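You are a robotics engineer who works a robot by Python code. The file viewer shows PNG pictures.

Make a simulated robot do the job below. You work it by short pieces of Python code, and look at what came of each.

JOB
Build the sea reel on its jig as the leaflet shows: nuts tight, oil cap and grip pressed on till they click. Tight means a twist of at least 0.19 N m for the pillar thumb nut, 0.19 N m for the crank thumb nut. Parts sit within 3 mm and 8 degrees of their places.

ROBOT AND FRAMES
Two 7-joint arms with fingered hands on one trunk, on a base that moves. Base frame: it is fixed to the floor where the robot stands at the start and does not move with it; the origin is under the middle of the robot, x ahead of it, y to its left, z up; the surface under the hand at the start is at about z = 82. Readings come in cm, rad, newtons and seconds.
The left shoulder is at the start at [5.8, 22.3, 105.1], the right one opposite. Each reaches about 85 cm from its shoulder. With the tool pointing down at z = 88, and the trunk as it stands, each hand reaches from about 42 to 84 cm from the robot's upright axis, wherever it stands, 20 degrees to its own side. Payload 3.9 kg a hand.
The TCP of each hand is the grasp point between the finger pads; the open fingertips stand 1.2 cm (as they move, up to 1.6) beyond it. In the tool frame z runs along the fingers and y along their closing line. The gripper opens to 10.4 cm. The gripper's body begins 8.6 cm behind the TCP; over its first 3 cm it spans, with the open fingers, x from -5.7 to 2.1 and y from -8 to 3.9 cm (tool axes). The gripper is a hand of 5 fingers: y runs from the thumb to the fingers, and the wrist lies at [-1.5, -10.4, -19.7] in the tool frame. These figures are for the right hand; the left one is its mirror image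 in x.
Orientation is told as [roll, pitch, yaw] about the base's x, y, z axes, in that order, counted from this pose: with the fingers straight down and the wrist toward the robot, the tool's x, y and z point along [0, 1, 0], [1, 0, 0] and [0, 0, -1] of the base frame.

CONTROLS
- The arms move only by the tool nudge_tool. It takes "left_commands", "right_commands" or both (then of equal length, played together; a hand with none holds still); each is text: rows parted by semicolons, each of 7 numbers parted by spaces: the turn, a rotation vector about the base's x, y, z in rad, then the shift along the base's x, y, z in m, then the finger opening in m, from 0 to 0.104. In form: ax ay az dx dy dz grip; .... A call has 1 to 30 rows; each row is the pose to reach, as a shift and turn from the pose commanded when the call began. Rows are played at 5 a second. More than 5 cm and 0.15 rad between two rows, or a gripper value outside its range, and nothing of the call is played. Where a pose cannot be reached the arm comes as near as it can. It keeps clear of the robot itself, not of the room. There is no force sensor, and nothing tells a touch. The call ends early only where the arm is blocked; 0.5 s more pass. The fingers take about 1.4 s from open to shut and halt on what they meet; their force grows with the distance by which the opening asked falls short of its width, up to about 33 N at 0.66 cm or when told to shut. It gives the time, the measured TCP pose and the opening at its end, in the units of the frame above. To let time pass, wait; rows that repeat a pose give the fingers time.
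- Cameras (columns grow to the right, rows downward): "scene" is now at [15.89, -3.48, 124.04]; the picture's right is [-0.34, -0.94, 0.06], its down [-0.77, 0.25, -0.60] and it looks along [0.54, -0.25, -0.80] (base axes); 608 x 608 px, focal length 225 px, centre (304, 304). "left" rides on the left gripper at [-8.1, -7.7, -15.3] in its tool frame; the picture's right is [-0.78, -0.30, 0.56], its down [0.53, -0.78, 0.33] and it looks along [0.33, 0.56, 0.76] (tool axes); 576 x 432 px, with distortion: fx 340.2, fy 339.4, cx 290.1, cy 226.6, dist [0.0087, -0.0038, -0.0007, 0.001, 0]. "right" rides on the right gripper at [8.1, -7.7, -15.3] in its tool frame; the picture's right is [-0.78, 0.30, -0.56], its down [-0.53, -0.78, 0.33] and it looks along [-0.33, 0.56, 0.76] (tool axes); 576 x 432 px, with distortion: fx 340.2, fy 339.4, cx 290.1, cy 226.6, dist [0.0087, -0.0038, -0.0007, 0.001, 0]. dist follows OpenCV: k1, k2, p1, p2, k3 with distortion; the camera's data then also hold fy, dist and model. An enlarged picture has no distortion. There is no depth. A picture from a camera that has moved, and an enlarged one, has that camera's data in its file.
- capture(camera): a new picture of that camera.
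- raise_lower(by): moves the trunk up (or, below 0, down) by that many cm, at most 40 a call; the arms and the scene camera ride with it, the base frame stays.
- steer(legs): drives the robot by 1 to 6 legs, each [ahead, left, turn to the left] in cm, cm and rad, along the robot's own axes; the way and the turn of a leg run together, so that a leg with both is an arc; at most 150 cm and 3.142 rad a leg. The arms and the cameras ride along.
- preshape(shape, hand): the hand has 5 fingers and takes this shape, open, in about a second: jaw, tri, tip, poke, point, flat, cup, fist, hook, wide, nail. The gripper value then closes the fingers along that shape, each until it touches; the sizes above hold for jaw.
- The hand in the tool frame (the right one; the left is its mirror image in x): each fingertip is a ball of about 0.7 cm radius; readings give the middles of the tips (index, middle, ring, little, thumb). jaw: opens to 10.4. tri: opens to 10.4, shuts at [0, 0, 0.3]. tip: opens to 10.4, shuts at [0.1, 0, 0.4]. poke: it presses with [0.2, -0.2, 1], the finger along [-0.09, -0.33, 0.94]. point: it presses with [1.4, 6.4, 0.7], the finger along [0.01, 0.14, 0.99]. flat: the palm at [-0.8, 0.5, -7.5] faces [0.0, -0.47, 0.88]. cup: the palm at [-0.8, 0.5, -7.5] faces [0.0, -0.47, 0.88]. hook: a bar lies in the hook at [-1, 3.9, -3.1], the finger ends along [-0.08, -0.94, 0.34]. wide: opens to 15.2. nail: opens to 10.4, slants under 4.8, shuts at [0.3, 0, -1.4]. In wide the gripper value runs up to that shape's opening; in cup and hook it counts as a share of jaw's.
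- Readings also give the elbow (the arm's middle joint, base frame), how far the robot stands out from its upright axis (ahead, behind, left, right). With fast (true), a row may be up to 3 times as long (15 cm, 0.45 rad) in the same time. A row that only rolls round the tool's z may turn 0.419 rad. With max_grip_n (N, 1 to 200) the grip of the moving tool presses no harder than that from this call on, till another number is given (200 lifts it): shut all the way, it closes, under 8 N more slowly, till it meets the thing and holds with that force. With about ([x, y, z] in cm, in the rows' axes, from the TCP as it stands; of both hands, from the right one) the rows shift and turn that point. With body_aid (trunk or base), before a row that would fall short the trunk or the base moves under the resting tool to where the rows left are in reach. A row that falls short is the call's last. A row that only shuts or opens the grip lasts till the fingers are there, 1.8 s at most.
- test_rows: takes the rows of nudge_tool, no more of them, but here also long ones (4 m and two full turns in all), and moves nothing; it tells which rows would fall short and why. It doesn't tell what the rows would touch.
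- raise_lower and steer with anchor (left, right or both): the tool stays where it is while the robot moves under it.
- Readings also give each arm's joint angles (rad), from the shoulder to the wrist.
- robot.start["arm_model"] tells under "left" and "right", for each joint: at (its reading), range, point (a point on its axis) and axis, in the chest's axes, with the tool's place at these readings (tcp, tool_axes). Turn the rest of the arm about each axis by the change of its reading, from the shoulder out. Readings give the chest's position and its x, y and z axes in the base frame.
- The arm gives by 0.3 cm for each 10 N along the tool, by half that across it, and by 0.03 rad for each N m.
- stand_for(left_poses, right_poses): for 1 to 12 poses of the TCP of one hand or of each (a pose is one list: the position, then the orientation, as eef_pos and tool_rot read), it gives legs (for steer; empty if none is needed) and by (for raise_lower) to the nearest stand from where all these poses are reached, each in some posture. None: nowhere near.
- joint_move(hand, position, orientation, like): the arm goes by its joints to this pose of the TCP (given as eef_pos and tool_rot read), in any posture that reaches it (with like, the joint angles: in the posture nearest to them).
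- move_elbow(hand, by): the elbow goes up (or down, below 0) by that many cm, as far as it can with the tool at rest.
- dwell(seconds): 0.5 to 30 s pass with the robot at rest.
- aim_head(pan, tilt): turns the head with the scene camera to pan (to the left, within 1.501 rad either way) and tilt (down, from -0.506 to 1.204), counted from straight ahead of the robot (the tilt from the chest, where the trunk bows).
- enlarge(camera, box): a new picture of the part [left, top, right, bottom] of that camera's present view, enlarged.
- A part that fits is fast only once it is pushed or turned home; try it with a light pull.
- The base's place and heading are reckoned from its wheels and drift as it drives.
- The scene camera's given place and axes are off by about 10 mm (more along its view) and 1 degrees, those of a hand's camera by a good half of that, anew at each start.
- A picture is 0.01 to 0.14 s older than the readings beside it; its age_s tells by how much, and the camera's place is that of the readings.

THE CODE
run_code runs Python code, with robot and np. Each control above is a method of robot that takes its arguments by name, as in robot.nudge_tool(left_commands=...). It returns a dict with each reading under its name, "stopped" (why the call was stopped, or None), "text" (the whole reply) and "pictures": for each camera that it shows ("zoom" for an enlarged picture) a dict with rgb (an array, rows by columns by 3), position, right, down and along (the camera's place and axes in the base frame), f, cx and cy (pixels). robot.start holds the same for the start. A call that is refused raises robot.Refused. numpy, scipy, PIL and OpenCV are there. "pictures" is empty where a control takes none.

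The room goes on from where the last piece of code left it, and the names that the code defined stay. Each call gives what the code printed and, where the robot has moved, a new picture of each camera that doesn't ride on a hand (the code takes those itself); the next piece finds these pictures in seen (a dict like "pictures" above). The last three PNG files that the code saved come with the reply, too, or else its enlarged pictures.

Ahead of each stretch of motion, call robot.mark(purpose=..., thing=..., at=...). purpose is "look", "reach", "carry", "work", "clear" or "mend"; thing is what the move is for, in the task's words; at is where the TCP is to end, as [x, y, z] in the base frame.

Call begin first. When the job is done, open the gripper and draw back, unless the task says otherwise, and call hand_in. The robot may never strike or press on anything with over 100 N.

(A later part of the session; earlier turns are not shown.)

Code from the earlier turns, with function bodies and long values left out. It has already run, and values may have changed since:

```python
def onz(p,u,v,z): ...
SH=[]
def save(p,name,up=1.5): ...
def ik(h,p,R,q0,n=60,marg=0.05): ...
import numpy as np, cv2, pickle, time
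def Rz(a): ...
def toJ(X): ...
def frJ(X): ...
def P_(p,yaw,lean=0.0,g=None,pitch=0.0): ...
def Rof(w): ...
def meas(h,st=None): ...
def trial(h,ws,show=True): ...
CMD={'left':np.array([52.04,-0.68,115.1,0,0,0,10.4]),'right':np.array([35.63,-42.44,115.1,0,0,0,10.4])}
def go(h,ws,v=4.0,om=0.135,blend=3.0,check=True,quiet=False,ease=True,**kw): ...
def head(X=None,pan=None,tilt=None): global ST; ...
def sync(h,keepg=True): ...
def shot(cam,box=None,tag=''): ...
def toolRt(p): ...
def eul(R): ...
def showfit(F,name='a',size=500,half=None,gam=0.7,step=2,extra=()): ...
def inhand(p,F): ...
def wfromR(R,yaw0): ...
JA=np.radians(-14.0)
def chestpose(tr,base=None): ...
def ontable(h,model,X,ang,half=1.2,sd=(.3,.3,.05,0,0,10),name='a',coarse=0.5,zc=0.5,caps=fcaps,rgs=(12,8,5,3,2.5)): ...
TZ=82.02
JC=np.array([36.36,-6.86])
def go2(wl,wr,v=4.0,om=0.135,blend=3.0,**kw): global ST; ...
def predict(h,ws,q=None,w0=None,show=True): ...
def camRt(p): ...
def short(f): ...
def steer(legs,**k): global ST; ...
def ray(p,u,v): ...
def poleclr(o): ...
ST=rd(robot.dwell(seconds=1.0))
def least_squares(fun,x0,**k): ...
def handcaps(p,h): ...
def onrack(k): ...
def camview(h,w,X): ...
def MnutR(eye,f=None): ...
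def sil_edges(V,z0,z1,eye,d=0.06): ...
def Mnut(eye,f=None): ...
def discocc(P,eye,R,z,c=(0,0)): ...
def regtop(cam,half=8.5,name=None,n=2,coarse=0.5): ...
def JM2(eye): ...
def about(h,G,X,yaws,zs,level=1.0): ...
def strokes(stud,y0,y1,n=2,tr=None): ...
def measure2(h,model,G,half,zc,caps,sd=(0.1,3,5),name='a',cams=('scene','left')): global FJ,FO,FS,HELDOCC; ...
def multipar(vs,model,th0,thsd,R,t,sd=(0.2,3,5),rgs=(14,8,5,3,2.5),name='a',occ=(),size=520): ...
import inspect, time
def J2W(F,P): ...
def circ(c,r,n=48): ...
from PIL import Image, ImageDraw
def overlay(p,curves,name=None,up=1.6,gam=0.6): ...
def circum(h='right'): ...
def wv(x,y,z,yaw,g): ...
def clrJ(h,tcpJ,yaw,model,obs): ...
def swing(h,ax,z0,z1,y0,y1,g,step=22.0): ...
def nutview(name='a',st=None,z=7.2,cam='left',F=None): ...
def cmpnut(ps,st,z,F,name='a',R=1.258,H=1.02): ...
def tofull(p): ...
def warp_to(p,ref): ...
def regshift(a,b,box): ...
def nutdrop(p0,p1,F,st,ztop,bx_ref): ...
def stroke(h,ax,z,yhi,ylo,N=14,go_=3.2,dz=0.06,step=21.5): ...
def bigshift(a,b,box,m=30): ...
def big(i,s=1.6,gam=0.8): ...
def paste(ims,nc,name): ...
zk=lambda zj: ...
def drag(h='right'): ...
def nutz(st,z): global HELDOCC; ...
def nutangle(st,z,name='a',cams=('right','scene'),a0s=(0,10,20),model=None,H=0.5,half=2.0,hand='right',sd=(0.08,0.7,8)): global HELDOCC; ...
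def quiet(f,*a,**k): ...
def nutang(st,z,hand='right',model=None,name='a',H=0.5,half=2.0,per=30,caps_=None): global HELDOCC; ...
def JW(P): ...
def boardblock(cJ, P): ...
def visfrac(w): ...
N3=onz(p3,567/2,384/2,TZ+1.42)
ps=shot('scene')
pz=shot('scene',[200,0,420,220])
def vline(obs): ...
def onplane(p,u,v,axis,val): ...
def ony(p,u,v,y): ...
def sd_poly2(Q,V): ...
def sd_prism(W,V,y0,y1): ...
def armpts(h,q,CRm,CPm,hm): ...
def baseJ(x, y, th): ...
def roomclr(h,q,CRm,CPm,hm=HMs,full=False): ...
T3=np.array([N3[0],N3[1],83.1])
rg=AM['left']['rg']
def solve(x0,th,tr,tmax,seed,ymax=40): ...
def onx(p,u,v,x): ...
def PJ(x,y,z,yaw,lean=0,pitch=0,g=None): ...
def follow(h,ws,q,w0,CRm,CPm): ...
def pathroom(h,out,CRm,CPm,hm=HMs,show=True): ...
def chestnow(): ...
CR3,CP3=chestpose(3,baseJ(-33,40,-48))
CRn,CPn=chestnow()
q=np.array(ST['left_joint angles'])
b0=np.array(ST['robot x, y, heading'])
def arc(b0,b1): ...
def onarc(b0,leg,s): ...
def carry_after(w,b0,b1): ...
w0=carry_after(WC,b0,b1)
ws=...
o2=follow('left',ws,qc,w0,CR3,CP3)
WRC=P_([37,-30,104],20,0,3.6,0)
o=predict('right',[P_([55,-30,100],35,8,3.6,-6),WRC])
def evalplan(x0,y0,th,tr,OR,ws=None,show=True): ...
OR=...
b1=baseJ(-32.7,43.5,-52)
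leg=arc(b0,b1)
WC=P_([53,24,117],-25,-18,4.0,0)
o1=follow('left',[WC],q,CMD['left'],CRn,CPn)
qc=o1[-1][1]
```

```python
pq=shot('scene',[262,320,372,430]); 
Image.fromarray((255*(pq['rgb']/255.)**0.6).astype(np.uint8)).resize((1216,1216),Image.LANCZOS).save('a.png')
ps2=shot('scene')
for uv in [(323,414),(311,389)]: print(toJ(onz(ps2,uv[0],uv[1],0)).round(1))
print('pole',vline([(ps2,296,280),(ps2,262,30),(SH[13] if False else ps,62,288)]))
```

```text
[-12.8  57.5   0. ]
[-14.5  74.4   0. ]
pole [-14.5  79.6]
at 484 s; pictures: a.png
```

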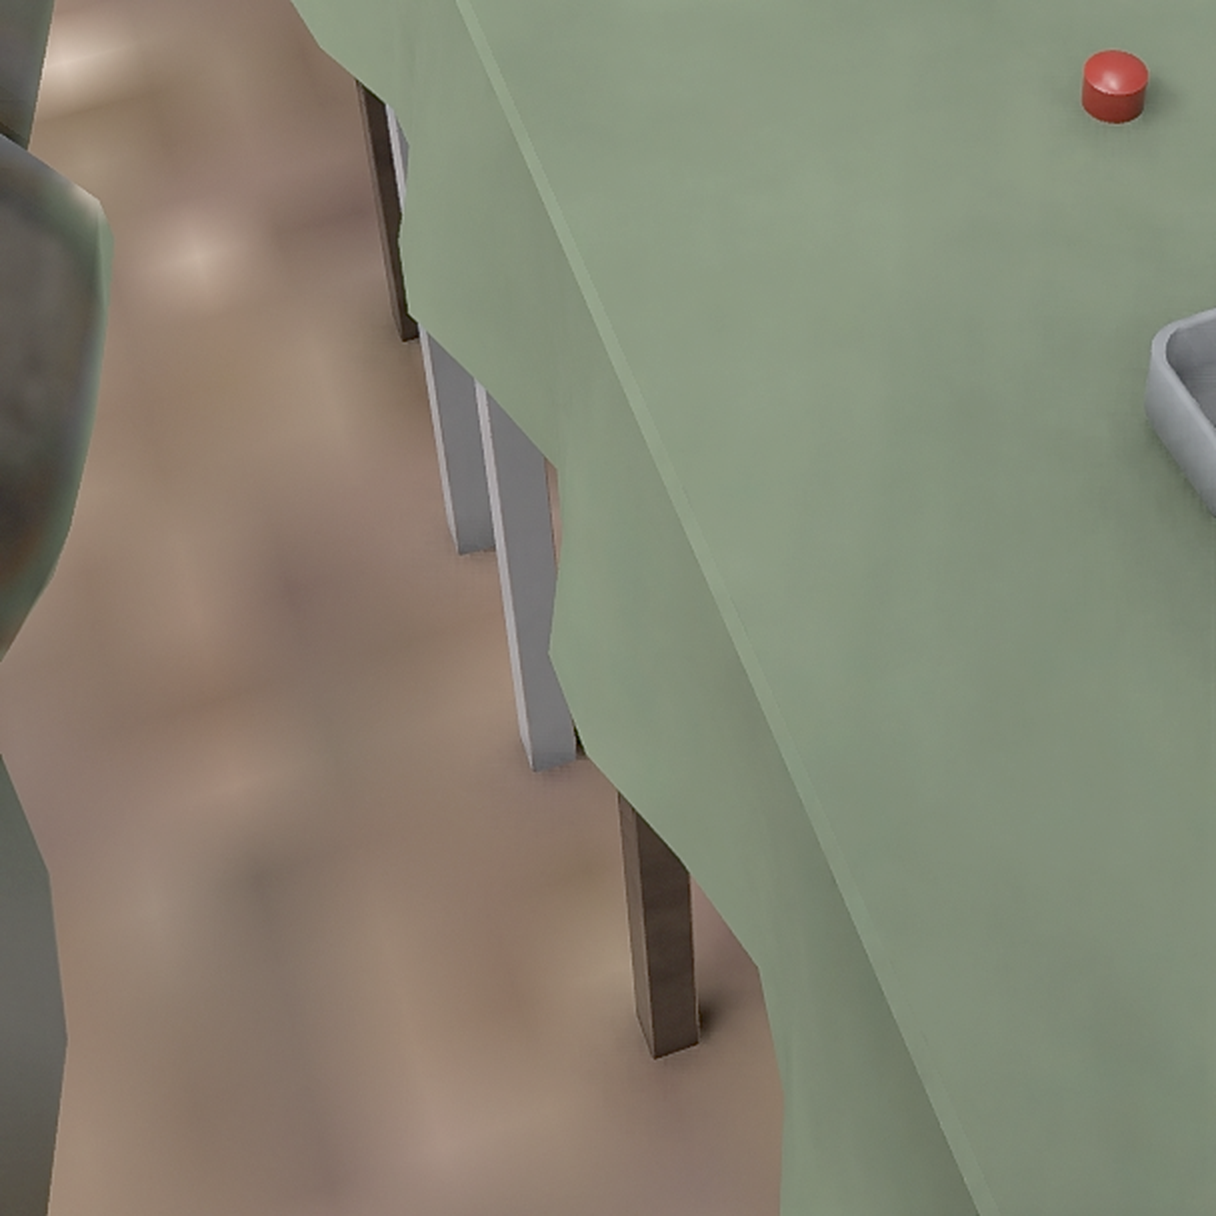

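```python
for uv in [(655,1057),(699,1043),(637,1012)]: print(toJ(onz(pq,uv[0]/2,uv[1]/2,0)).round(1))
for uv in [(533,770),(575,762),(459,553)]: print(toJ(onz(pq,uv[0]/2,uv[1]/2,0)).round(1))
LEG=np.array([-14.2,56.0])
def solve2(tr,seed,tmax=3,legd=29.5,q4=0.55):
    r_=np.random.default_rng(seed)
    def res(v):
        q=v[:7]; x0,y0,th=v[7:]; CRm,CPm=chestpose(tr,baseJ(x0,y0,th)); o,p,R=roomclr('left',q,CRm,CPm)
        tilt=np.degrees(np.arccos(-R[2,2])); ty=np.degrees(np.arcsin(R[2,1])); t_=np.radians(-th)
        pen=np.concatenate([np.minimum(d-(3.0 if k not in('table','foot') else 1.2),0)*(3 if k in('board','table') else 1) for k,d in o.items()])
        return np.r_[(p-T3)*5,pen*0.3,max(abs(ty)-tmax,0)*0.5,tilt*0.02,np.maximum(rg[:,0]+0.25-q,0)*10,np.maximum(q-rg[:,1]+0.25,0)*10,max(q4-q[3],0)*10,
                     max(legd-np.hypot(x0-LEG[0],y0-LEG[1]),0)*3,max(x0+1.5*np.cos(t_)+11.9*np.sin(t_)+19.8+2.5,0)*3]
    v0=np.r_[np.array([1.3,1.0,-1.1,0.6,2.1,-1.2,-0.8])+r_.normal(0,0.2,7),-32,32,r_.uniform(-60,-25)]
    s=least_squares(res,v0,max_nfev=80); return s.cost,s.x
for tr in (-2,3,8):
    S=sorted([solve2(tr,k) for k in range(3)],key=lambda s:s[0])
    for c_,v in S[:2]:
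        CRm,CPm=chestpose(tr,baseJ(*v[7:])); o,p,R=roomclr('left',v[:7],CRm,CPm,full=True)
        print(tr,round(c_,2),v.round(2),'w',np.round(wfromR(R,-60)),(p-T3).round(1),{k:o[k] for k in ('board','prop','poleN','wall','table')})
```

```text
[-14.  57.   0.]
[-11.6  56.9   0. ]
[-14.1  59.5   0. ]
[-15.1  74.1   0. ]
[-12.7  73.8   0. ]
[-15.1  89.1   0. ]
-2 0.23 [  1.54   1.06  -1.28   0.77   2.22  -1.22  -0.54 -30.53  31.43 -36.15] w [-64. -30.  -3.] [0. 0. 0.] {'board': (2.9, 'fore'), 'prop': (2.3, 'hand'), 'poleN': (16.3, 'upper'), 'wall': (5.9, 'hand'), 'table': (2.1, 'hand')}
-2 0.23 [  1.41   1.24  -1.15   0.82   2.22  -1.22  -0.54 -31.61  32.19 -43.73] w [-64. -30.  -3.] [0. 0. 0.] {'board': (2.9, 'fore'), 'prop': (2.3, 'hand'), 'poleN': (17.4, 'upper'), 'wall': (5.9, 'hand'), 'table': (2.1, 'hand')}
3 0.32 [  1.24   1.19  -1.16   0.75   2.33  -1.1   -0.57 -31.68  32.24 -44.33] w [-59. -33.  -3.] [0. 0. 0.] {'board': (2.9, 'fore'), 'prop': (2.2, 'hand'), 'poleN': (16.6, 'upper'), 'wall': (6.1, 'hand'), 'table': (2.0, 'hand')}
3 0.32 [  1.37   1.06  -1.31   0.7    2.35  -1.09  -0.57 -30.84  31.65 -38.27] w [-58. -33.  -3.] [0. 0. 0.] {'board': (2.9, 'fore'), 'prop': (2.1, 'hand'), 'poleN': (15.8, 'upper'), 'wall': (6.1, 'hand'), 'table': (2.0, 'hand')}
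8 0.46 [  0.97   1.18  -1.03   0.66   2.45  -1.    -0.62 -32.12  32.57 -47.8 ] w [-52. -36.  -3.] [0. 0. 0.] {'board': (2.8, 'fore'), 'prop': (2.0, 'hand'), 'poleN': (16.5, 'upper'), 'wall': (6.4, 'hand'), 'table': (1.6, 'hand')}
8 0.46 [  0.65   1.28  -0.7    0.7    2.44  -1.01  -0.62 -32.78  33.09 -53.76] w [-52. -36.  -3.] [0. 0. 0.] {'board': (2.8, 'fore'), 'prop': (2.0, 'hand'), 'poleN': (17.4, 'upper'), 'wall': (6.4, 'hand'), 'table': (1.6, 'hand')}
at 484 s; pictures: none, as the robot has not moved
```

```python
qc=np.array(ST['left_joint angles'])
for st in [(-31.8,32.2,-44,3),(-32.5,32.5,-44,3),(-31.8,32.2,-44,0)]:
    for OR in [(-57,-34,-3),(-52,-36,-3)]:
        evalplan(*st,OR)
b1=baseJ(-35,30.5,-44); leg=arc(b0,b1); print(leg)
for s in (0.2,0.4,0.6,0.8,1):
    b=onarc(b0,leg,s); o=roomclr('left',qc,*chestpose(3,b),full=True); o2=roomclr('right',np.array(ST['right_joint angles']),*chestpose(3,b),full=True)
    print(toJ([b[0],b[1],0]).round(0),o[0]['poleN'],o[0]['board'],'right tcp',toJ(o2[1]).round(0),o2[0]['board'])
```

```text
(-31.8, 32.2, -44, 3, (-57, -34, -3)) False minq4 0.06 [ 1.42  0.87 -0.97  0.06  2.09 -1.41 -0.8 ] {'board': (-1.2, 'fore'), 'prop': (3.9, 'hand'), 'wall': (3.7, 'hand'), 'poleN': (15.4, 'upper'), 'poleF': (4.3, 'wrist'), 'table': (1.4, 'hand')}
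(-31.8, 32.2, -44, 3, (-52, -36, -3)) True minq4 0.34 [ 1.41  1.26 -1.53  0.84  2.59 -0.94 -0.55] {'board': (2.2, 'cam'), 'prop': (1.9, 'hand'), 'wall': (5.3, 'hand'), 'poleN': (14.8, 'upper'), 'poleF': (4.8, 'wrist'), 'table': (1.7, 'hand')}
(-32.5, 32.5, -44, 3, (-57, -34, -3)) False minq4 0.06 [ 1.41  0.85 -0.29  0.06  1.41 -1.42 -0.79] {'board': (-0.9, 'fore'), 'prop': (3.5, 'hand'), 'wall': (4.2, 'hand'), 'poleN': (15.1, 'upper'), 'poleF': (4.6, 'wrist'), 'table': (1.5, 'hand')}
(-32.5, 32.5, -44, 3, (-52, -36, -3)) False minq4 0.06 [ 1.42  0.88 -1.14  0.06  2.28 -1.36 -0.74] {'board': (-0.8, 'fore'), 'prop': (3.9, 'hand'), 'wall': (3.8, 'hand'), 'poleN': (14.5, 'upper'), 'poleF': (4.0, 'wrist'), 'table': (1.1, 'hand')}
(-31.8, 32.2, -44, 0, (-57, -34, -3)) False minq4 0.06 [ 1.51  0.88 -0.34  0.06  1.41 -1.49 -0.76] {'board': (-1.3, 'fore'), 'prop': (4.6, 'hand'), 'wall': (3.1, 'hand'), 'poleN': (16.6, 'upper'), 'poleF': (4.2, 'wrist'), 'table': (1.3, 'hand')}
(-31.8, 32.2, -44, 0, (-52, -36, -3)) False minq4 0.06 [ 1.52  0.9  -1.09  0.06  2.17 -1.43 -0.71] {'board': (-1.2, 'fore'), 'prop': (5.0, 'hand'), 'wall': (2.6, 'hand'), 'poleN': (16.0, 'upper'), 'poleF': (3.6, 'wrist'), 'table': (0.9, 'hand')}
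[-8.935 41.805 -1.012]
[-40.  -2.   0.] (18.9, 'upper') (21.0, 'hand') right tcp [ -0. -23. 103.] (36.4, 'hand')
[-41.   6.   0.] (15.3, 'upper') (16.6, 'hand') right tcp [ -7. -22. 103.] (40.3, 'hand')
[-41.  15.   0.] (16.0, 'upper') (13.3, 'hand') right tcp [-13. -20. 103.] (43.8, 'hand')
[-39.  23.   0.] (19.1, 'upper') (11.3, 'hand') right tcp [-18. -17. 103.] (46.7, 'hand')
[-35.  30.   0.] (19.6, 'upper') (10.3, 'hand') right tcp [-22. -12. 103.] (49.2, 'hand')
at 484 s; pictures: none, as the robot has not moved
```

```python
def planpath(CRm,CPm,qs,want=3.2,q4=0.55,nfev=25):
    qa,qb=qs[0],qs[-1]
    def res(v):
        Q=np.vstack([qa,v.reshape(-1,7),qb]); r=[]
        for i in range(len(Q)-1):
            for s in ((0.5,1.0) if i<len(Q)-2 else (0.5,)):
                q=Q[i]*(1-s)+Q[i+1]*s; o,p,R=roomclr('left',q,CRm,CPm)
                for k,d in o.items():
                    wv_=1.5 if k in('table','foot') else (2.0 if k=='prop' else want)
                    r.append([np.linalg.norm(np.minimum(d-wv_,0))])
                r.append([max(q4-q[3],0)*10,max(q[4]-2.62,0)*10])
                # keep the fingers over the nut until the last step
                if i<len(Q)-2: r.append([max(85.2-p[2],0)*2])
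        r.append((np.diff(Q,2,axis=0)*3).ravel()); r.append((np.diff(Q,axis=0)*1.0).ravel())
        return np.concatenate(r)
    s=least_squares(res,np.array(qs[1:-1]).ravel(),max_nfev=nfev); return np.vstack([qa,s.x.reshape(-1,7),qb]),s.cost
STAND=(-31.8,32.2,-44); b1=baseJ(*STAND); CR3,CP3=chestpose(3,b1)
OR=(-55,-35,-3)
ws0=[PJ(36,36,118,-45,-35,-3,4),PJ(42,44,113,-40,-38,-3,4),PJ(43,45,103,-40,-38,-3,4),PJ(44,44,93,-45,-38,-3,4),PJ(46,39,87,-50,-36,-3,4),PJ(46,34.8,85.3,*OR,4)]
w0=carry_after(CMD['left'],b0,b1); qs=[qc]; qq=qc; wp=w0
for w in ws0:
    o=follow('left',[w],qq,wp,CR3,CP3); qq=o[-1][1]; wp=w; qs.append(qq); print(o[-1][2],qq.round(2),{k:v for k,v in roomclr('left',qq,CR3,CP3,full=True)[0].items() if v[0]<5})
t0=time.time(); Q,c_=planpath(CR3,CP3,qs); print(c_,time.time()-t0)
WS=[]
for qq in Q[1:]:
    o,p,R=roomclr('left',qq,CR3,CP3,full=True); y_,l_,pt_=wfromR(R,-50); WS.append(P_(p,y_,l_,4.0,pt_)); print(toJ(p).round(1),np.round([y_,l_,pt_]),qq.round(2),{k:v for k,v in o.items() if v[0]<5})
```

```text
True [ 2.35  1.41 -1.48  1.3   1.88 -1.48  0.43] {}
True [ 2.29  1.47 -1.51  1.05  1.92 -1.45  0.18] {'board': (3.6, 'hand')}
True [ 2.12  1.6  -1.65  1.14  2.1  -1.22  0.03] {'board': (3.2, 'hand')}
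True [ 1.94  1.55 -1.86  1.04  2.45 -1.05 -0.33] {'board': (2.7, 'cam')}
True [ 1.75  1.34 -1.93  0.86  2.71 -0.99 -0.56] {'board': (1.0, 'cam'), 'prop': (4.5, 'hand')}
True [ 1.69  1.23 -1.92  0.78  2.77 -1.01 -0.64] {'board': (2.2, 'cam'), 'prop': (2.9, 'hand'), 'foot': (4.6, 'hand'), 'table': (3.9, 'hand')}
0.5401457463055204 15.104772329330444
[ 38.7  22.6 115.2] [-68. -28.  -7.] [ 2.17  1.05 -1.53  0.95  2.09 -1.37 -0.04] {}
[ 46.   30.2 109.1] [-53. -34.  -7.] [ 2.08  1.17 -1.6   0.82  2.16 -1.26 -0.09] {'board': (4.4, 'hand')}
[49.6 38.2 98.9] [-43. -34.  -1.] [ 1.95  1.26 -1.71  0.73  2.24 -1.17 -0.17] {'wall': (3.5, 'hand')}
[50.1 44.  90.2] [-38. -30.   4.] [ 1.81  1.3  -1.81  0.68  2.35 -1.09 -0.28] {'board': (3.2, 'cam'), 'wall': (3.2, 'hand')}
[49.  43.1 85.2] [-43. -29.   4.] [ 1.71  1.28 -1.89  0.69  2.52 -1.03 -0.44] {'board': (4.0, 'cam'), 'wall': (3.9, 'hand'), 'table': (3.9, 'hand')}
[46.  34.8 85.3] [-55. -35.  -3.] [ 1.69  1.23 -1.92  0.78  2.77 -1.01 -0.64] {'board': (2.2, 'cam'), 'prop': (2.9, 'hand'), 'foot': (4.6, 'hand'), 'table': (3.9, 'hand')}
at 484 s; pictures: none, as the robot has not moved
```

```python
JC0=np.array(JC).copy(); JA0=JA; B0=b0.copy()
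steer([[float(x) for x in leg]])
head(pan=0.6,tilt=0.62)
```

```text
base [-2.15 -7.97 -0.  ] [10.17  30.95  -1.027]
left t 486.8 at [ 65.62  -0.06 116.99 -84.05 -17.99  -0.11   3.7 ] err [-0.44 -0.36 -0.01 -0.21  0.01 -0.11] q [ 2.2   0.91 -1.5   1.11  2.02 -1.51 -0.  ] elbow [ 62.  35. 119.]
right t 486.8 at [ 11.11 -14.14 104.1  -38.67  -0.17   0.06   3.66] err [-0.46 -0.19  0.1   0.17 -0.17  0.06] q [ 1.75  1.18 -1.01  2.29  1.54 -1.55  0.76] elbow [-25. -12. 111.]
time_s: 486.8
left_eef_pos: [65.62, -0.06, 116.99]
left_tool_rot: [-0.314, -0.002, -1.467]
left_finger_gap: 3.7
left_shape: tip
left_fingertips: [[0.04, 2.71, 0.31], [0.96, -0.43, -4.65], [2.49, -0.75, -5.63], [3.58, -0.79, -6.22], [0.12, -2.72, 0.3]]
left_joint angles: [2.199, 0.913, -1.499, 1.11, 2.025, -1.513, -0.002]
left_elbow: [62.46, 35.05, 119.18]
right_eef_pos: [11.11, -14.14, 104.1]
righ
at 488 s; pictures: scene
```

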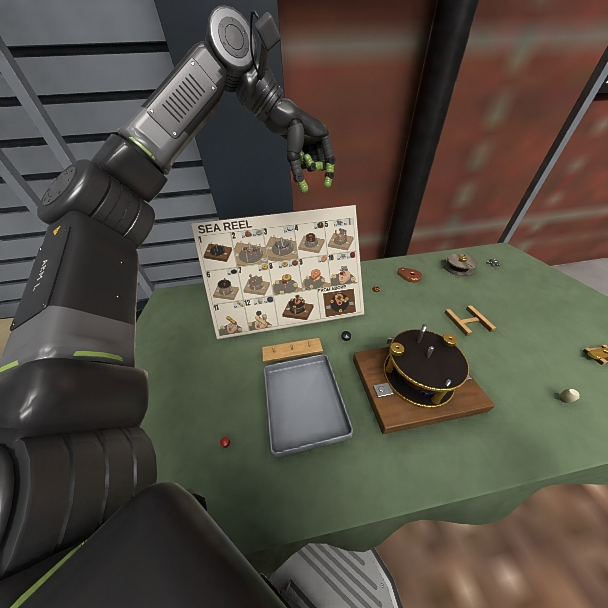

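```python
print(short(regtop))
FS=regtop('scene',name='a',coarse=1.5)
ps=shot('scene')
pq=shot('scene',[180,200,340,360]); save(pq,'b',2)
```

```text
tiles + NULL cam frJ + NULL 0 0 PZ 5 + L3 call1 half, n call4 =>V; <fn> make_function =>caps; register + NULL V JM2 Rz + NULL JA call1 np .r_ JC PZ L2 [] (0.3, 0.3, 0.3, 0.2, 0.2, 0.3) caps, coarse ('caps', 'coarse') call_kw =>F; showfit + NULL F None 400 1 ('step',) call_kw F 'ts' store_subscr name to_bool if_false mosaic + NULL F 'ts' [] name min + NULL 4 len + NULL F 'ts' [] call1 call2 call3 pop_top cam CMD contains_op if_false CMD cam [] .copy + NULL|self call0 F 'cmd' store_subscr F RET;
Traceback (most recent call last):
  File "code286", line 2, in <module>
    FS=regtop('scene',name='a',coarse=1.5)
  File "code209", line 22, in regtop
    V=tiles(cam,frJ([0,0,PZ+5]),half,n)
  File "code61", line 4, in tiles
    b=shot(cam);SH.pop();R,t=camRt(b);uv=proj(b,X);hp=half*b['f']/((np.array(X)-t)@R)[2];out=[]
                             ~~~~~^^^
AttributeError: 'tuple' object has no attribute 'get'
at 488 s; pictures: none, as the robot has not moved
```

```python
print(short(camRt)); print(short(shot)); print(short(toolRt)); print(SH[-1]['stand'],SH[500]['stand'],SH[100]['stand'])
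import types
users=[n for n,f in list(globals().items()) if isinstance(f,types.FunctionType) and 'STAND' in f.__code__.co_names]; print(users)
for n in users:
    if n not in('camRt','shot','toolRt'): print(n,short(globals()[n])[:1500])
```

```text
_camRt0 + NULL p call1 unpack_sequence =>R, t; p .get + NULL|self 'fix' call1 =>f; f if_not_none R, t L2 RET; f 0 [] R @ f 0 [] t @ f 1 [] + L2 RET;
box if_not_none robot .capture + NULL|self cam ('camera',) call_kw =>r, r; 'pictures' [] cam [] =>p; jump_forward robot .enlarge + NULL|self cam, box get_iter b swap L0 swap get_iter for_iter =>b; float + NULL b call1 list_append jump_backward end_for pop_top swap =>b; ('camera', 'box') call_kw =>r, r; 'pictures' [] 'zoom' [] =>p; dict + NULL p call1 =>p, cam; p 'cam' store_subscr tag, p 'tag' store_subscr box, p 'box' store_subscr dict + NULL ST call1 p 'st' store_subscr len + NULL SH call1 p 'id' store_subscr CURSTAND p 'stand' store_subscr CMD get_iter h swap build_map swap get_iter for_iter =>h, h; CMD h [] .copy + NULL|self call0 map_add jump_backward end_for pop_top swap =>h; p 'cmd' store_subscr SH .append + NULL|self p call1 pop_top p RET; swap pop_top swap =>b; reraise swap pop_top swap =>h; reraise
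p 'cam' [] =>h; camRt + NULL p call1 unpack_sequence =>R, t; CAL h [] =>c, R; Rot .from_rotvec + NULL|self c None 3 binary_slice call1 .as_matrix + NULL|self call0 .T @ =>R, t; R, c 3 6 binary_slice @ - =>t, R; MOUNT h [] 0 [] .T @ =>Rt, Rt; t, Rt MOUNT h [] 1 [] @ - L2 RET;
0 0 0
['_BA', '_camRt0']
_BA 0 ('lil_matrix',) import_name scipy.sparse import_from lil_matrix =>lil_matrix; pop_top sorted + NULL OBS get_iter i n swap build_set swap get_iter for_iter unpack_sequence =>i, n; n set_add jump_backward end_for pop_top swap =>n; =>i; call1 =>names; sorted + NULL OBS get_iter i n swap build_set swap get_iter for_iter unpack_sequence =>i, n; vkey + NULL SH i [] call1 set_add jump_backward end_for pop_top swap =>n; =>i; call1 =>vk; L0 ('scene', 'left', 'right') list_extend =>cams; sorted + NULL OBS get_iter i n swap build_set swap get_iter for_iter unpack_sequence =>i, n; SH i [] .get + NULL|self 'stand' 0 call2 set_add jump_backward end_for pop_top swap =>n; =>i; 0 build_set - call1 =>sts; names get_iter for_iter =>n; n LM contains_op if_true jump_backward triang + NULL n call1 LM n store_subscr jump_backward end_for pop_top np .r_ np .concatenate + NULL|self cams get_iter c swap L0 swap get_iter for_iter =>c; CAL c [] list_append jump_backward end_for pop_top swap =>c; call1 np .concatenate + NULL|self vk get_iter k swap L0 swap get_iter for_iter =>k; VIEWC .get + NULL|self k np .zeros + NULL|self 6 call1 call2 list_append jump_backward end_for pop_top swap =>k; call1 np .concatenate + NULL|self names get_iter n swap L0 swap get_iter for_iter =>n; LM n [] list_append jump_backward end_for pop_top swap =>n; call1 np .concatenate + NULL|self sts get_iter s swap L0 swap get_iter for_iter =>s; STAND .get + NULL|self s np .zeros + NULL|self 3 call1 call2 list_append jump_backward
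_camRt0 nomRt + NULL p call1 unpack_sequence =>R, t; CAL p 'cam' [] [] =>c; t, R c 3 6 binary_slice @ + =>t, R; Rot .from_rotvec c None 3 binary_slice call1 .as_matrix + NULL|self call0 @ =>R; VIEWC .get + NULL|self vkey + NULL p call1 call1 =>v; v if_none t, R v 3 6 binary_slice @ + =>t, R; Rot .from_rotvec v None 3 binary_slice call1 .as_matrix + NULL|self call0 @ =>R; STAND .get + NULL|self p .get + NULL|self 'stand' 0 call2 call1 =>s; s if_none Rz + NULL s 2 [] call1 =>Q, Q; R @ =>R, Q; t @ np .array s 0 [] s 1 [] 0 L3 call1 + =>t; R, t L2 RET;
at 488 s; pictures: none, as the robot has not moved
```

```python
STAND={}
import dis
def gnames(code):
    s={i.argval for i in dis.get_instructions(code) if i.opname=='LOAD_GLOBAL'}
    for k in code.co_consts:
        if hasattr(k,'co_code'): s|=gnames(k)
    return s
FN={n:f for n,f in list(globals().items()) if isinstance(f,types.FunctionType) and f.__code__.co_filename.startswith('code')}
num=lambda f:int(f.__code__.co_filename[4:])
cut=num(overlay)-6
oldrefs={}
for n,f in FN.items():
    if num(f)<cut:
        for g in gnames(f.__code__): oldrefs.setdefault(g,[]).append(n)
print(cut,'new functions used by old ones:',{g:u for g,u in oldrefs.items() if g in FN and num(FN[g])>=cut})
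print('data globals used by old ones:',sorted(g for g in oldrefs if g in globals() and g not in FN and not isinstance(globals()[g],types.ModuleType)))
FS=regtop('scene',name='a',coarse=1.5)
ps=shot('scene')
pq=shot('scene',[180,200,340,360]); save(pq,'b',2)
```

```text
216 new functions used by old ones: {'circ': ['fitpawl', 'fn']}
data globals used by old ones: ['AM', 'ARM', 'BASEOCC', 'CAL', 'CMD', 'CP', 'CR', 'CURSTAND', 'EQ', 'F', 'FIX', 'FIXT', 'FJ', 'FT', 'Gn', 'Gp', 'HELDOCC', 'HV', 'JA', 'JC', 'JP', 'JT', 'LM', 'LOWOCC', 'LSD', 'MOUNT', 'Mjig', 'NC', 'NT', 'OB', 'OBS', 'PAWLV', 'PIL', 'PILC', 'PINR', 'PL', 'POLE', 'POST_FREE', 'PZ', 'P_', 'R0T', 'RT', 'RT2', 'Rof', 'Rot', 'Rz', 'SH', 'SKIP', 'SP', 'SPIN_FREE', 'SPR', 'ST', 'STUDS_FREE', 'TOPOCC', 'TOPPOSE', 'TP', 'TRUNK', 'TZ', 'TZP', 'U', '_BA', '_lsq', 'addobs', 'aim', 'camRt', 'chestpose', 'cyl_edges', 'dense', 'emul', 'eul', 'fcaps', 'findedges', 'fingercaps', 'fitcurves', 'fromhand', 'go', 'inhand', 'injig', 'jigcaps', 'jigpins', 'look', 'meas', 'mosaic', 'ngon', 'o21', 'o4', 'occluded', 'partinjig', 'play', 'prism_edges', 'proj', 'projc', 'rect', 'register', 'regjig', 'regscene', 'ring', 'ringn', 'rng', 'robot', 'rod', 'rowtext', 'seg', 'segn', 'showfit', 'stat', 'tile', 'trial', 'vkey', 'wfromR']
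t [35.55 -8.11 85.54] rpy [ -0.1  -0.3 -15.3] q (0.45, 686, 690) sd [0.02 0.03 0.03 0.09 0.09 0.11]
at 488 s; pictures: a.png, b.png
```

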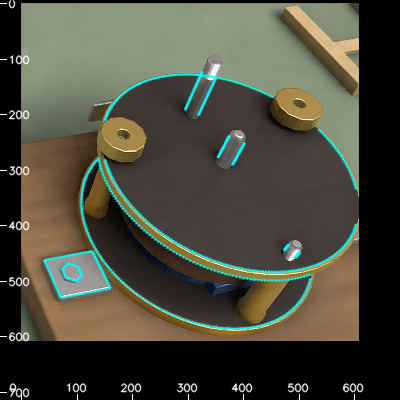

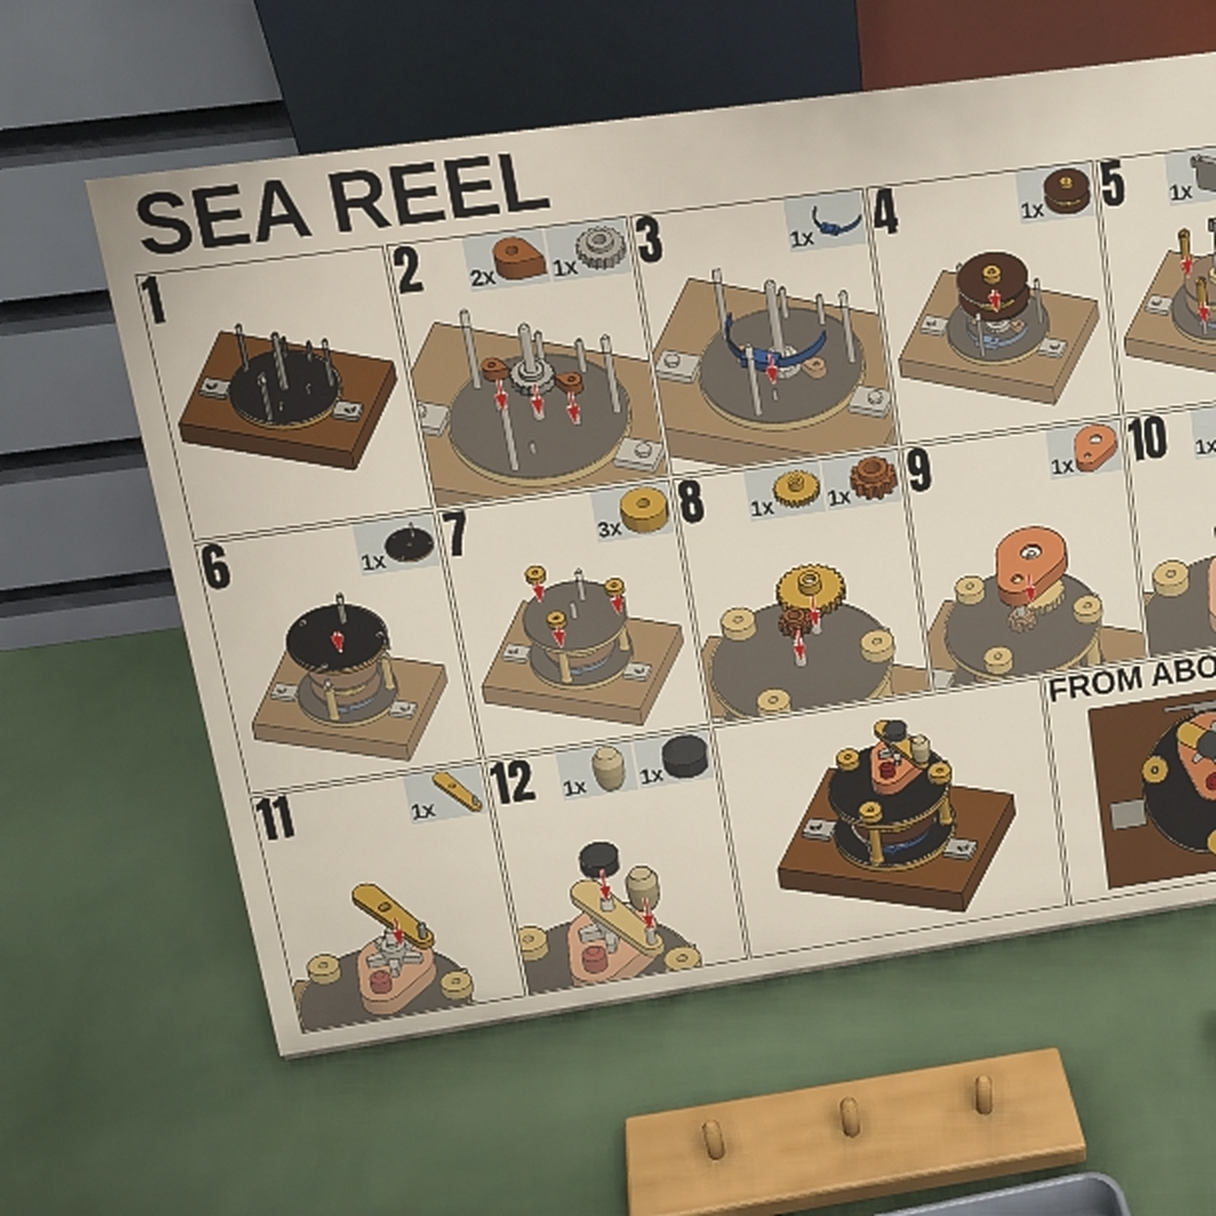

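```python
print(type(JC),JC)
FS=regtop('scene',coarse=1.5)
JC=np.array([35.45,-8.05]); JA=np.radians(-15.25)
FS=regtop('scene')
print('bottom left',onplane(pq,281/2,1057/2,2,TZ),'top left',onplane(pq,86/2,181/2,2,108.6), onplane(pq,86/2,181/2,1,45.2))
print('tri top left',toJ(Rz(0)@np.zeros(3))[:0])
t1,d1=ray(pz,206/2,715/2); t2,d2=ray(pq,86/2,181/2)
def J0(X): return np.r_[Rz(-JA0)[:2,:2]@(X[:2]-JC0),X[2]]
a1=J0(t1); e1=J0(t1+d1)-a1; a2=toJ(t2); e2=toJ(t2+d2)-a2
s=np.linalg.lstsq(np.c_[e1,-e2],a2-a1,rcond=None)[0]; print('top-left corner',a1+s[0]*e1,a2+s[1]*e2)
for uv in [(240,556),(400,513),(600,463),(365,316),(155,288)]: print(uv,onplane(ps,uv[0],uv[1],2,TZ))
b=np.array(ST['robot x, y, heading']); print('robot in jig frame',toJ([b[0],b[1],0]),np.degrees(b[2]-JA), 'chest',ST['chest position'],chestpose(3)[1])
overlay(ps,[(frJ(np.linspace([-19.8,-40,TZ],[-19.8,60,TZ],60)),'red'),(frJ(np.linspace([22.6,45.2,TZ],[37.6,45.2,108.6],20)),'red'),(frJ(np.linspace([22.6,2.9,TZ],[37.6,2.9,108.6],20)),'red')],'a',up=2,gam=0.9);
```

```text
<class 'numpy.ndarray'> [36.36 -6.86]
t [35.55 -8.11 85.54] rpy [ -0.1  -0.3 -15.3] q (0.45, 686, 690) sd [0.02 0.03 0.03 0.09 0.09 0.11]
t [35.53 -8.11 85.54] rpy [ -0.1  -0.2 -15.6] q (0.26, 696, 707) sd [0.01 0.03 0.03 0.09 0.09 0.11]
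bottom left [22.1 44.9 82. ] top left [ 36.4  44.9 108.6] [ 37.4  45.2 108.3]
tri top left []
top-left corner [ 37.04   45.068 108.466] [ 37.014  45.074 108.396]
(240, 556) [-19.4  36.8  82. ]
(400, 513) [-19.1  12.9  82. ]
(600, 463) [-19.  -22.4  82. ]
(365, 316) [22.1  2.6 82. ]
(155, 288) [51.7 70.4 82. ]
robot in jig frame [-34.651  30.987   0.   ] -43.59276555993554 chest [10.38, 30.31, 109.08] [ 10.316  30.486 108.814]
at 488 s; pictures: a.png
```

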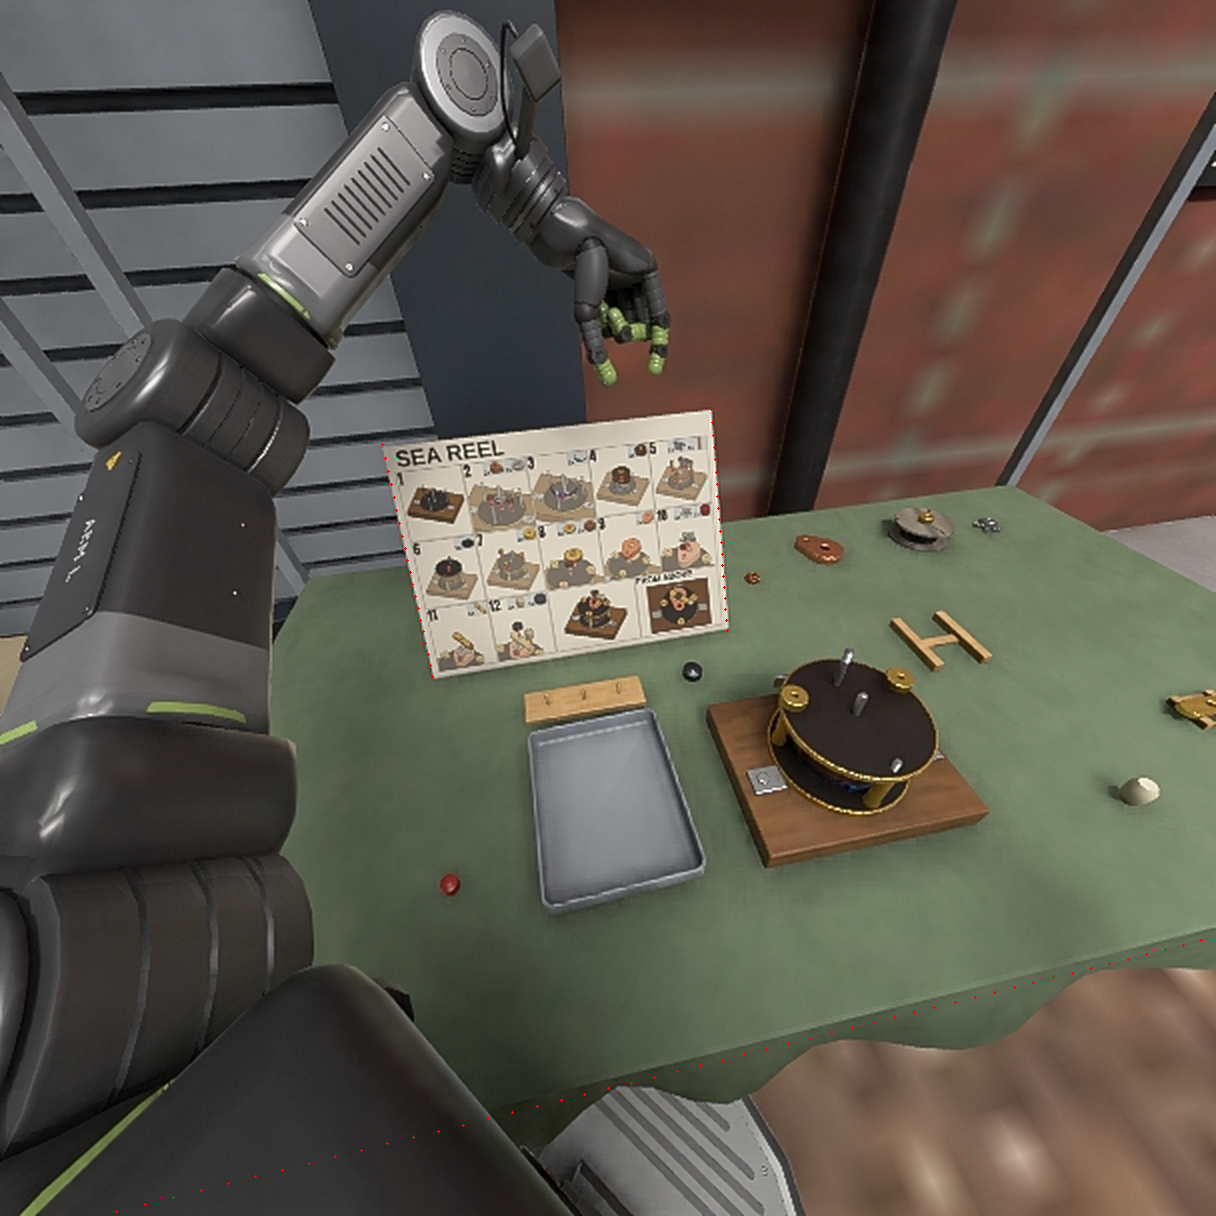

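```python
JA=np.radians(-15.35)
steer([[1.3,2.9,0.0]])
FS=regtop('scene')
b=np.array(ST['robot x, y, heading']); print('robot in jig frame',toJ([b[0],b[1],0]),np.degrees(b[2]-JA))
print(short(meas),short(sync))
```

```text
base [10.17  30.96  -1.027] [12.94  31.13  -1.026]
left t 489.5 at [ 68.9    0.59 116.88 -83.88 -18.05  -0.06   3.7 ] err [ 0.04  0.07 -0.12 -0.1  -0.05 -0.06] q [ 2.2   0.91 -1.5   1.11  2.02 -1.51  0.  ] elbow [ 66.  35. 119.]
right t 489.5 at [ 14.37 -13.66 104.09 -38.67  -0.23   0.06   3.66] err [-0.02  0.12  0.09  0.11 -0.23  0.06] q [ 1.75  1.18 -1.01  2.29  1.54 -1.55  0.76] elbow [-22. -11. 111.]
time_s: 489.5
left_eef_pos: [68.9, 0.59, 116.88]
left_tool_rot: [-0.315, -0.001, -1.464]
left_finger_gap: 3.7
left_shape: tip
left_fingertips: [[0.04, 2.71, 0.31], [0.96, -0.43, -4.65], [2.49, -0.75, -5.63], [3.58, -0.79, -6.22], [0.12, -2.72, 0.3]]
left_joint angles: [2.197, 0.913, -1.499, 1.112, 2.025, -1.513, 0.0]
left_elbow: [65.54, 35.44, 118.94]
right_eef_pos: [14.37, -13.66, 104.09]
right_t
t [35.46 -8.1  85.57] rpy [ -0.1  -0.3 -15.6] q (0.27, 679, 684) sd [0.01 0.03 0.03 0.09 0.09 0.1 ]
robot in jig frame [-32.079  31.824   0.   ] -43.435469780422466
st copy to_bool if_true pop_top ST =>st; np .degrees + NULL|self st, h '_tool_rot' + [] call1 =>r, r; 2 [] 360 np .round + NULL|self CMD h [] 3 [] r 2 [] - 360 / call1 * + =>y; np .array + NULL|self L0 st, h '_eef_pos' + [] list_extend y list_append r 0 [] list_append r 1 [] list_append st, h '_finger_gap' + [] list_append call1 RET; meas + NULL h call1 =>m, m; None 3 binary_slice CMD h [] None 3 store_slice m 3 6 binary_slice CMD h [] 3 6 store_slice return_const None
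at 489 s; pictures: scene, 2122_zoom.png
```

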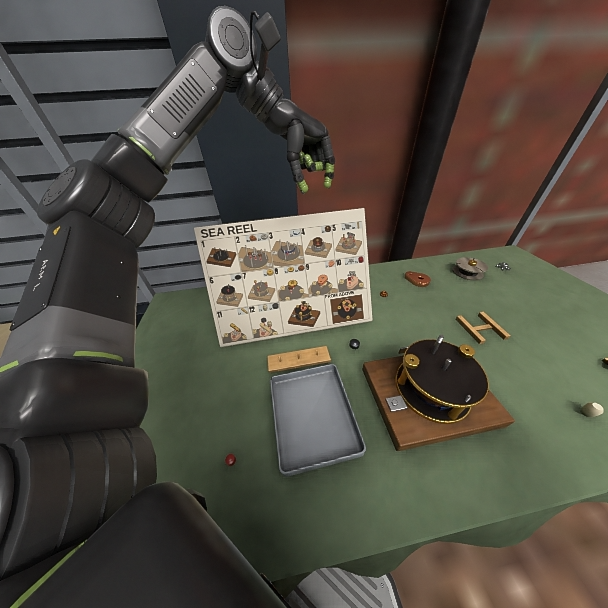

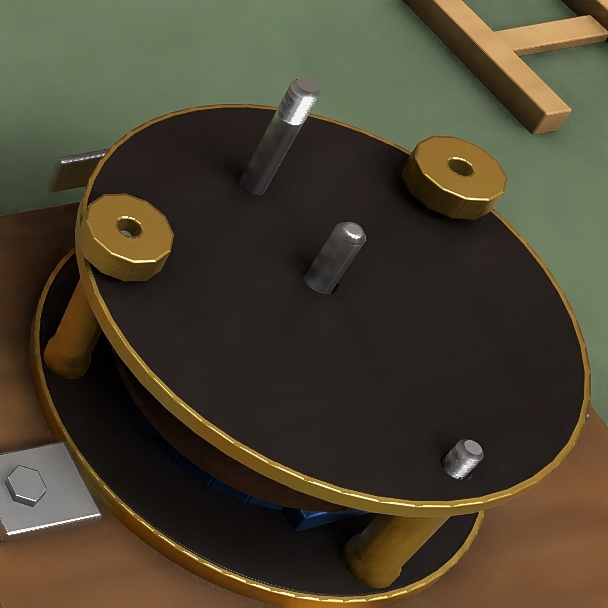

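```python
JC=np.array([35.4,-8.05])
N3J=np.array([45.73,34.39]); N3=frJ([N3J[0],N3J[1],TZ+0.4]); T3=frJ([N3J[0],N3J[1],83.1])
CRn,CPn=chestnow(); q=np.array(ST['left_joint angles'])
OR=(-55,-35,-3)
ws=[PJ(39,23,116,-68,-28,-7,4),PJ(46.5,30.5,110,-53,-34,-7,4),PJ(49.2,38.2,99,-43,-34,-1,4),PJ(49.6,43.5,90.5,-39,-31,3,4),PJ(48.8,42.5,85.8,-43,-30,3,4),PJ(46.2,35.0,85.2,*OR,4),PJ(45.73,34.4,83.15,*OR,4)]
o=follow('left',ws,q,CMD['left'],CRn,CPn); pathroom('left',o,CRn,CPn); print(min(x[1][3] for x in o))
print(trial('left',ws,show=False)[1])
for w in ws: print(camview('left',w,N3))
```

```text
ok True end q [ 1.39  1.24 -1.52  0.82  2.58 -0.97 -0.57]
    board (2.2, 'cam', [50.0, 43.0, 91.0])
    prop (2.0, 'hand', [46.0, 34.0, 83.0])
    foot (3.0, 'hand', [46.0, 34.0, 83.0])
    wall (3.9, 'hand', [49.0, 42.0, 94.0])
    poleN (14.9, 'upper', [50.0, 43.0, 91.0])
    poleF (9.1, 'wrist', [49.0, 43.0, 90.0])
    table (1.8, 'hand', [46.0, 34.0, 83.0])
0.7689609813990991
every row is in reach
(array([[249., 501.,  52.]]), array([ 75.,  13., 132.]))
(array([[290., 454.,  44.]]), array([ 84.,  18., 126.]))
(array([[350., 364.,  35.]]), array([ 88.,  23., 116.]))
(array([[416., 287.,  29.]]), array([ 90.,  26., 108.]))
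(array([[410., 254.,  24.]]), array([ 89.,  25., 103.]))
(array([[302., 307.,  22.]]), array([ 86.,  22., 102.]))
(array([[289., 296.,  20.]]), array([ 85.,  21., 100.]))
at 489 s; pictures: scene
```

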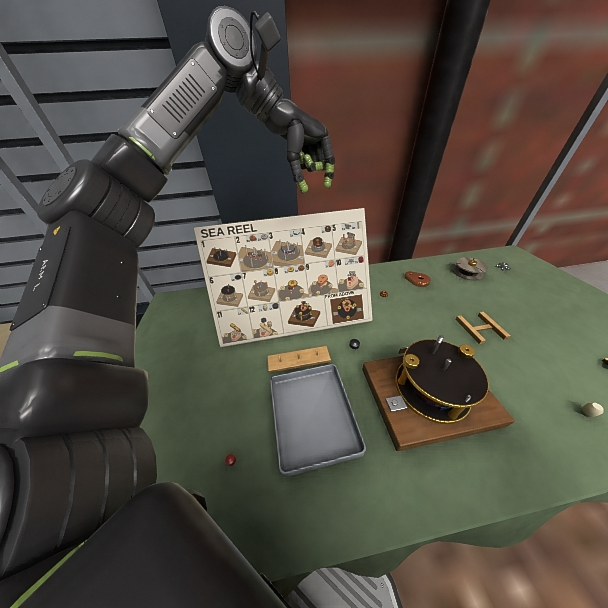

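```python
h='left'
robot.mark(purpose='reach',thing='pillar thumb nut',at=[float(x) for x in T3])
wA=PJ(47.6,34.5,104.5,-48,-34,-4,4)
go(h,ws[:2]+[wA],v=3.0)
pl=shot('left')
def roomlines():
    L=[]
    def ln(a,b,n=25,c='red'): L.append((frJ(np.linspace(a,b,n)),c))
    ln([22.6,45.1,TZ],[37,45.1,108.4]); ln([37,45.1,108.4],[37,2.9,108.4]); ln([41.8,2.9,TZ],[41.8,45.1,TZ]); ln([51.6,0,TZ],[51.6,70,TZ]); ln([40.7,36.8,TZ],[34.5,36.8,103],c='yellow'); ln([40.7,11.3,TZ],[34.5,11.3,103],c='yellow')
    ln([60.4,17.1,60],[60.4,17.1,120],c='cyan'); ln([60.4,43.1,60],[60.4,43.1,120],c='cyan'); L.append((N3+circ((0,0,1.0),1.25,16),'blue'))
    return L
overlay(pl,roomlines(),'a',up=2.4,gam=0.7)
print(roomclr('left',np.array(ST['left_joint angles']),*chestnow(),full=True)[0])
```

```text
left t 492.6 at [ 90.37  12.6  104.54 -48.36 -34.09  -4.3    3.7 ] err [-0.06 -0.02  0.04 -0.36 -0.09 -0.3 ] q [ 1.89  1.25 -1.46  0.86  2.09 -1.21 -0.08] elbow [ 67.  45. 111.]
   tips [[0.04, 2.71, 0.31], [0.96, -0.43, -4.65], [2.49, -0.75, -5.63], [3.58, -0.79, -6.22], [0.12, -2.72, 0.3]] chest [13.64, 30.86, 109.35]
{'board': (6.2, 'hand'), 'prop': (9.8, 'hand'), 'foot': (23.4, 'hand'), 'wall': (5.1, 'hand'), 'poleN': (15.9, 'upper'), 'poleF': (15.3, 'wrist'), 'table': (19.4, 'upper')}
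at 493 s; pictures: scene, a.png
```

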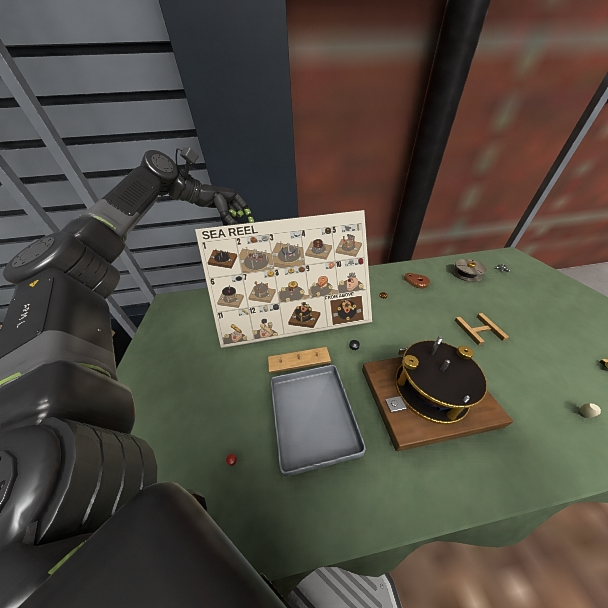

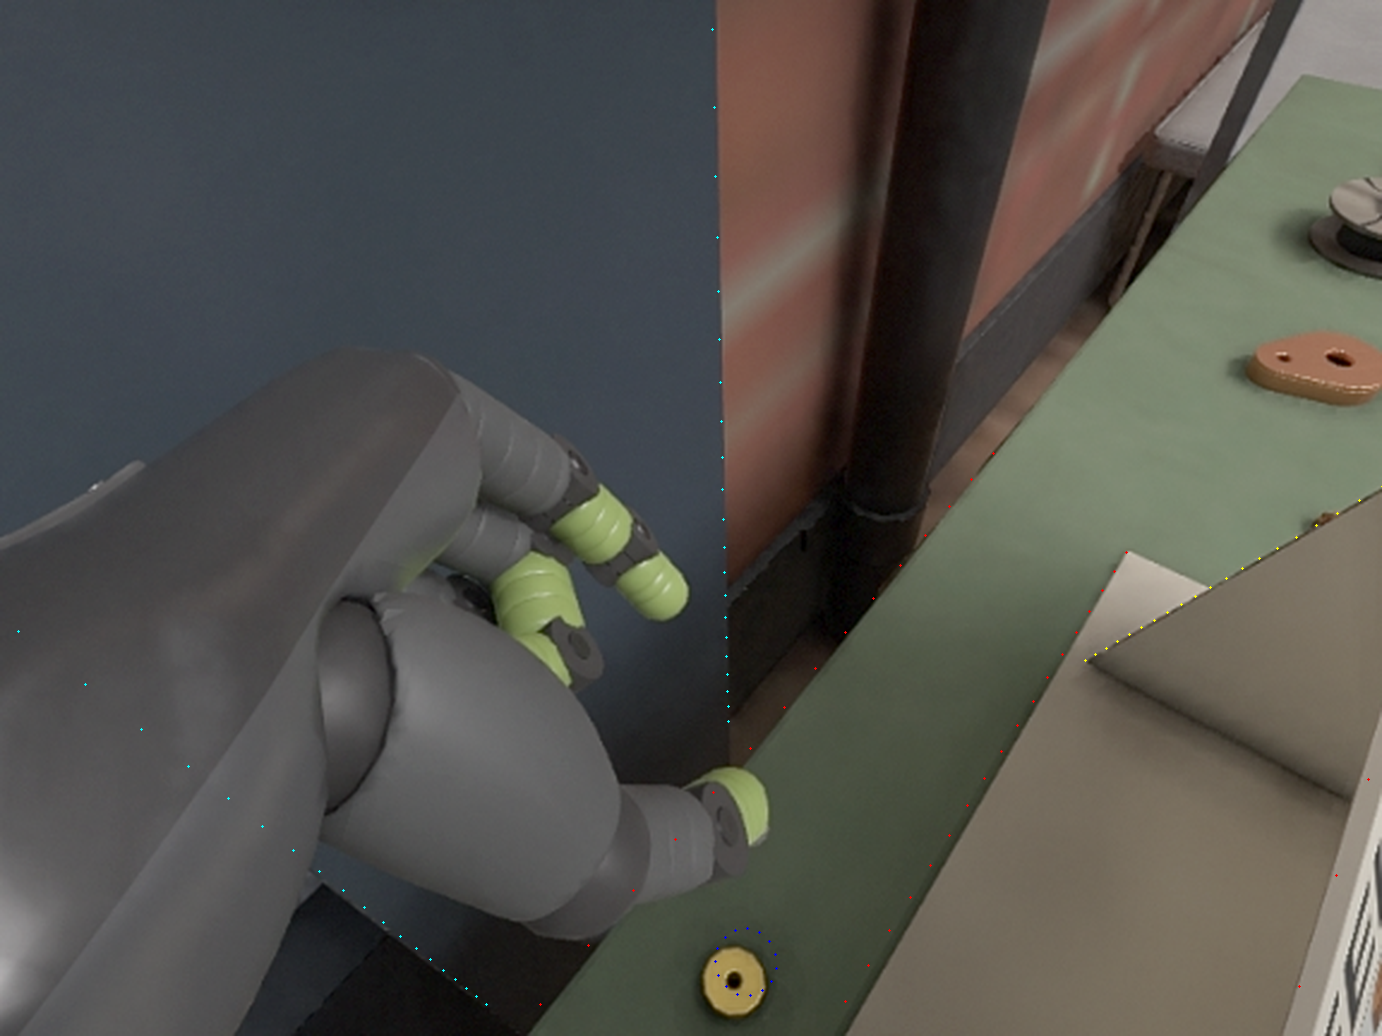

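```python
X=onz(pl,735/2.4,980/2.4,TZ+1.42); print(toJ(X))
def fitnut(h,X,sd=(0.4,0.4,0.06,0,0,8),coarse=0.6,name='a',half=2.2):
    Fn=None
    for a in (0,10,20):
        F_=quiet(ontable,h,Mnut,[X[0],X[1],TZ+0.4],a,half=half,sd=sd,coarse=coarse,caps=lambda p,R,t:handcaps(p,h))
        if Fn is None or F_['q'][0]<Fn['q'][0]: Fn=F_
    showfit(Fn,name); print('nut',Fn['t'].round(2),toJ(Fn['t']).round(2),round(eul(Fn['R'])[2],1),Fn['q'],'in tool',inhand(Fn['views'][0],Fn)[1].round(2)); return Fn
Fn=fitnut(h,X,name='b'); N3=Fn['t']; nj=toJ(N3)
CRn,CPn=chestnow(); q=np.array(ST['left_joint angles'])
ws2=[PJ(49.4,38.5,99,-43,-34,-1,4),PJ(50.0,43.5,90.5,-39,-31,3,4),PJ(49.3,42.5,86.0,-43,-30,3,4),PJ(47.6,38.5,85.6,-49,-33,0,4)]
o=follow('left',ws2+[PJ(nj[0]+0.2,nj[1]+0.4,85.2,*OR,4),PJ(nj[0],nj[1],83.15,*OR,4)],q,CMD['left'],CRn,CPn); pathroom('left',o,CRn,CPn); print(min(x[1][3] for x in o))
```

```text
[45.623 35.22  83.44 ]
t [88.76 13.88 82.39] rpy [  0.    0.  -14.9] q (0.26, 168, 168) sd [0.01 0.01 0.05 0.   0.   1.31]
nut [88.76 13.88 82.39] [45.65 35.27 82.39] -14.9 (0.26, 168, 168) in tool [12.   -3.69 18.29]
ok True end q [ 1.34  1.25 -1.46  0.82  2.56 -0.98 -0.58]
    board (2.2, 'cam', [46.0, 37.0, 85.0])
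    prop (1.9, 'hand', [46.0, 35.0, 83.0])
    foot (2.9, 'hand', [46.0, 35.0, 83.0])
    wall (3.5, 'hand', [50.0, 43.0, 91.0])
    poleN (15.0, 'upper', [50.0, 42.0, 93.0])
    poleF (8.9, 'wrist', [50.0, 43.0, 90.0])
    table (1.8, 'hand', [46.0, 35.0, 83.0])
0.732587819212867
at 493 s; pictures: a.png, b.png
```

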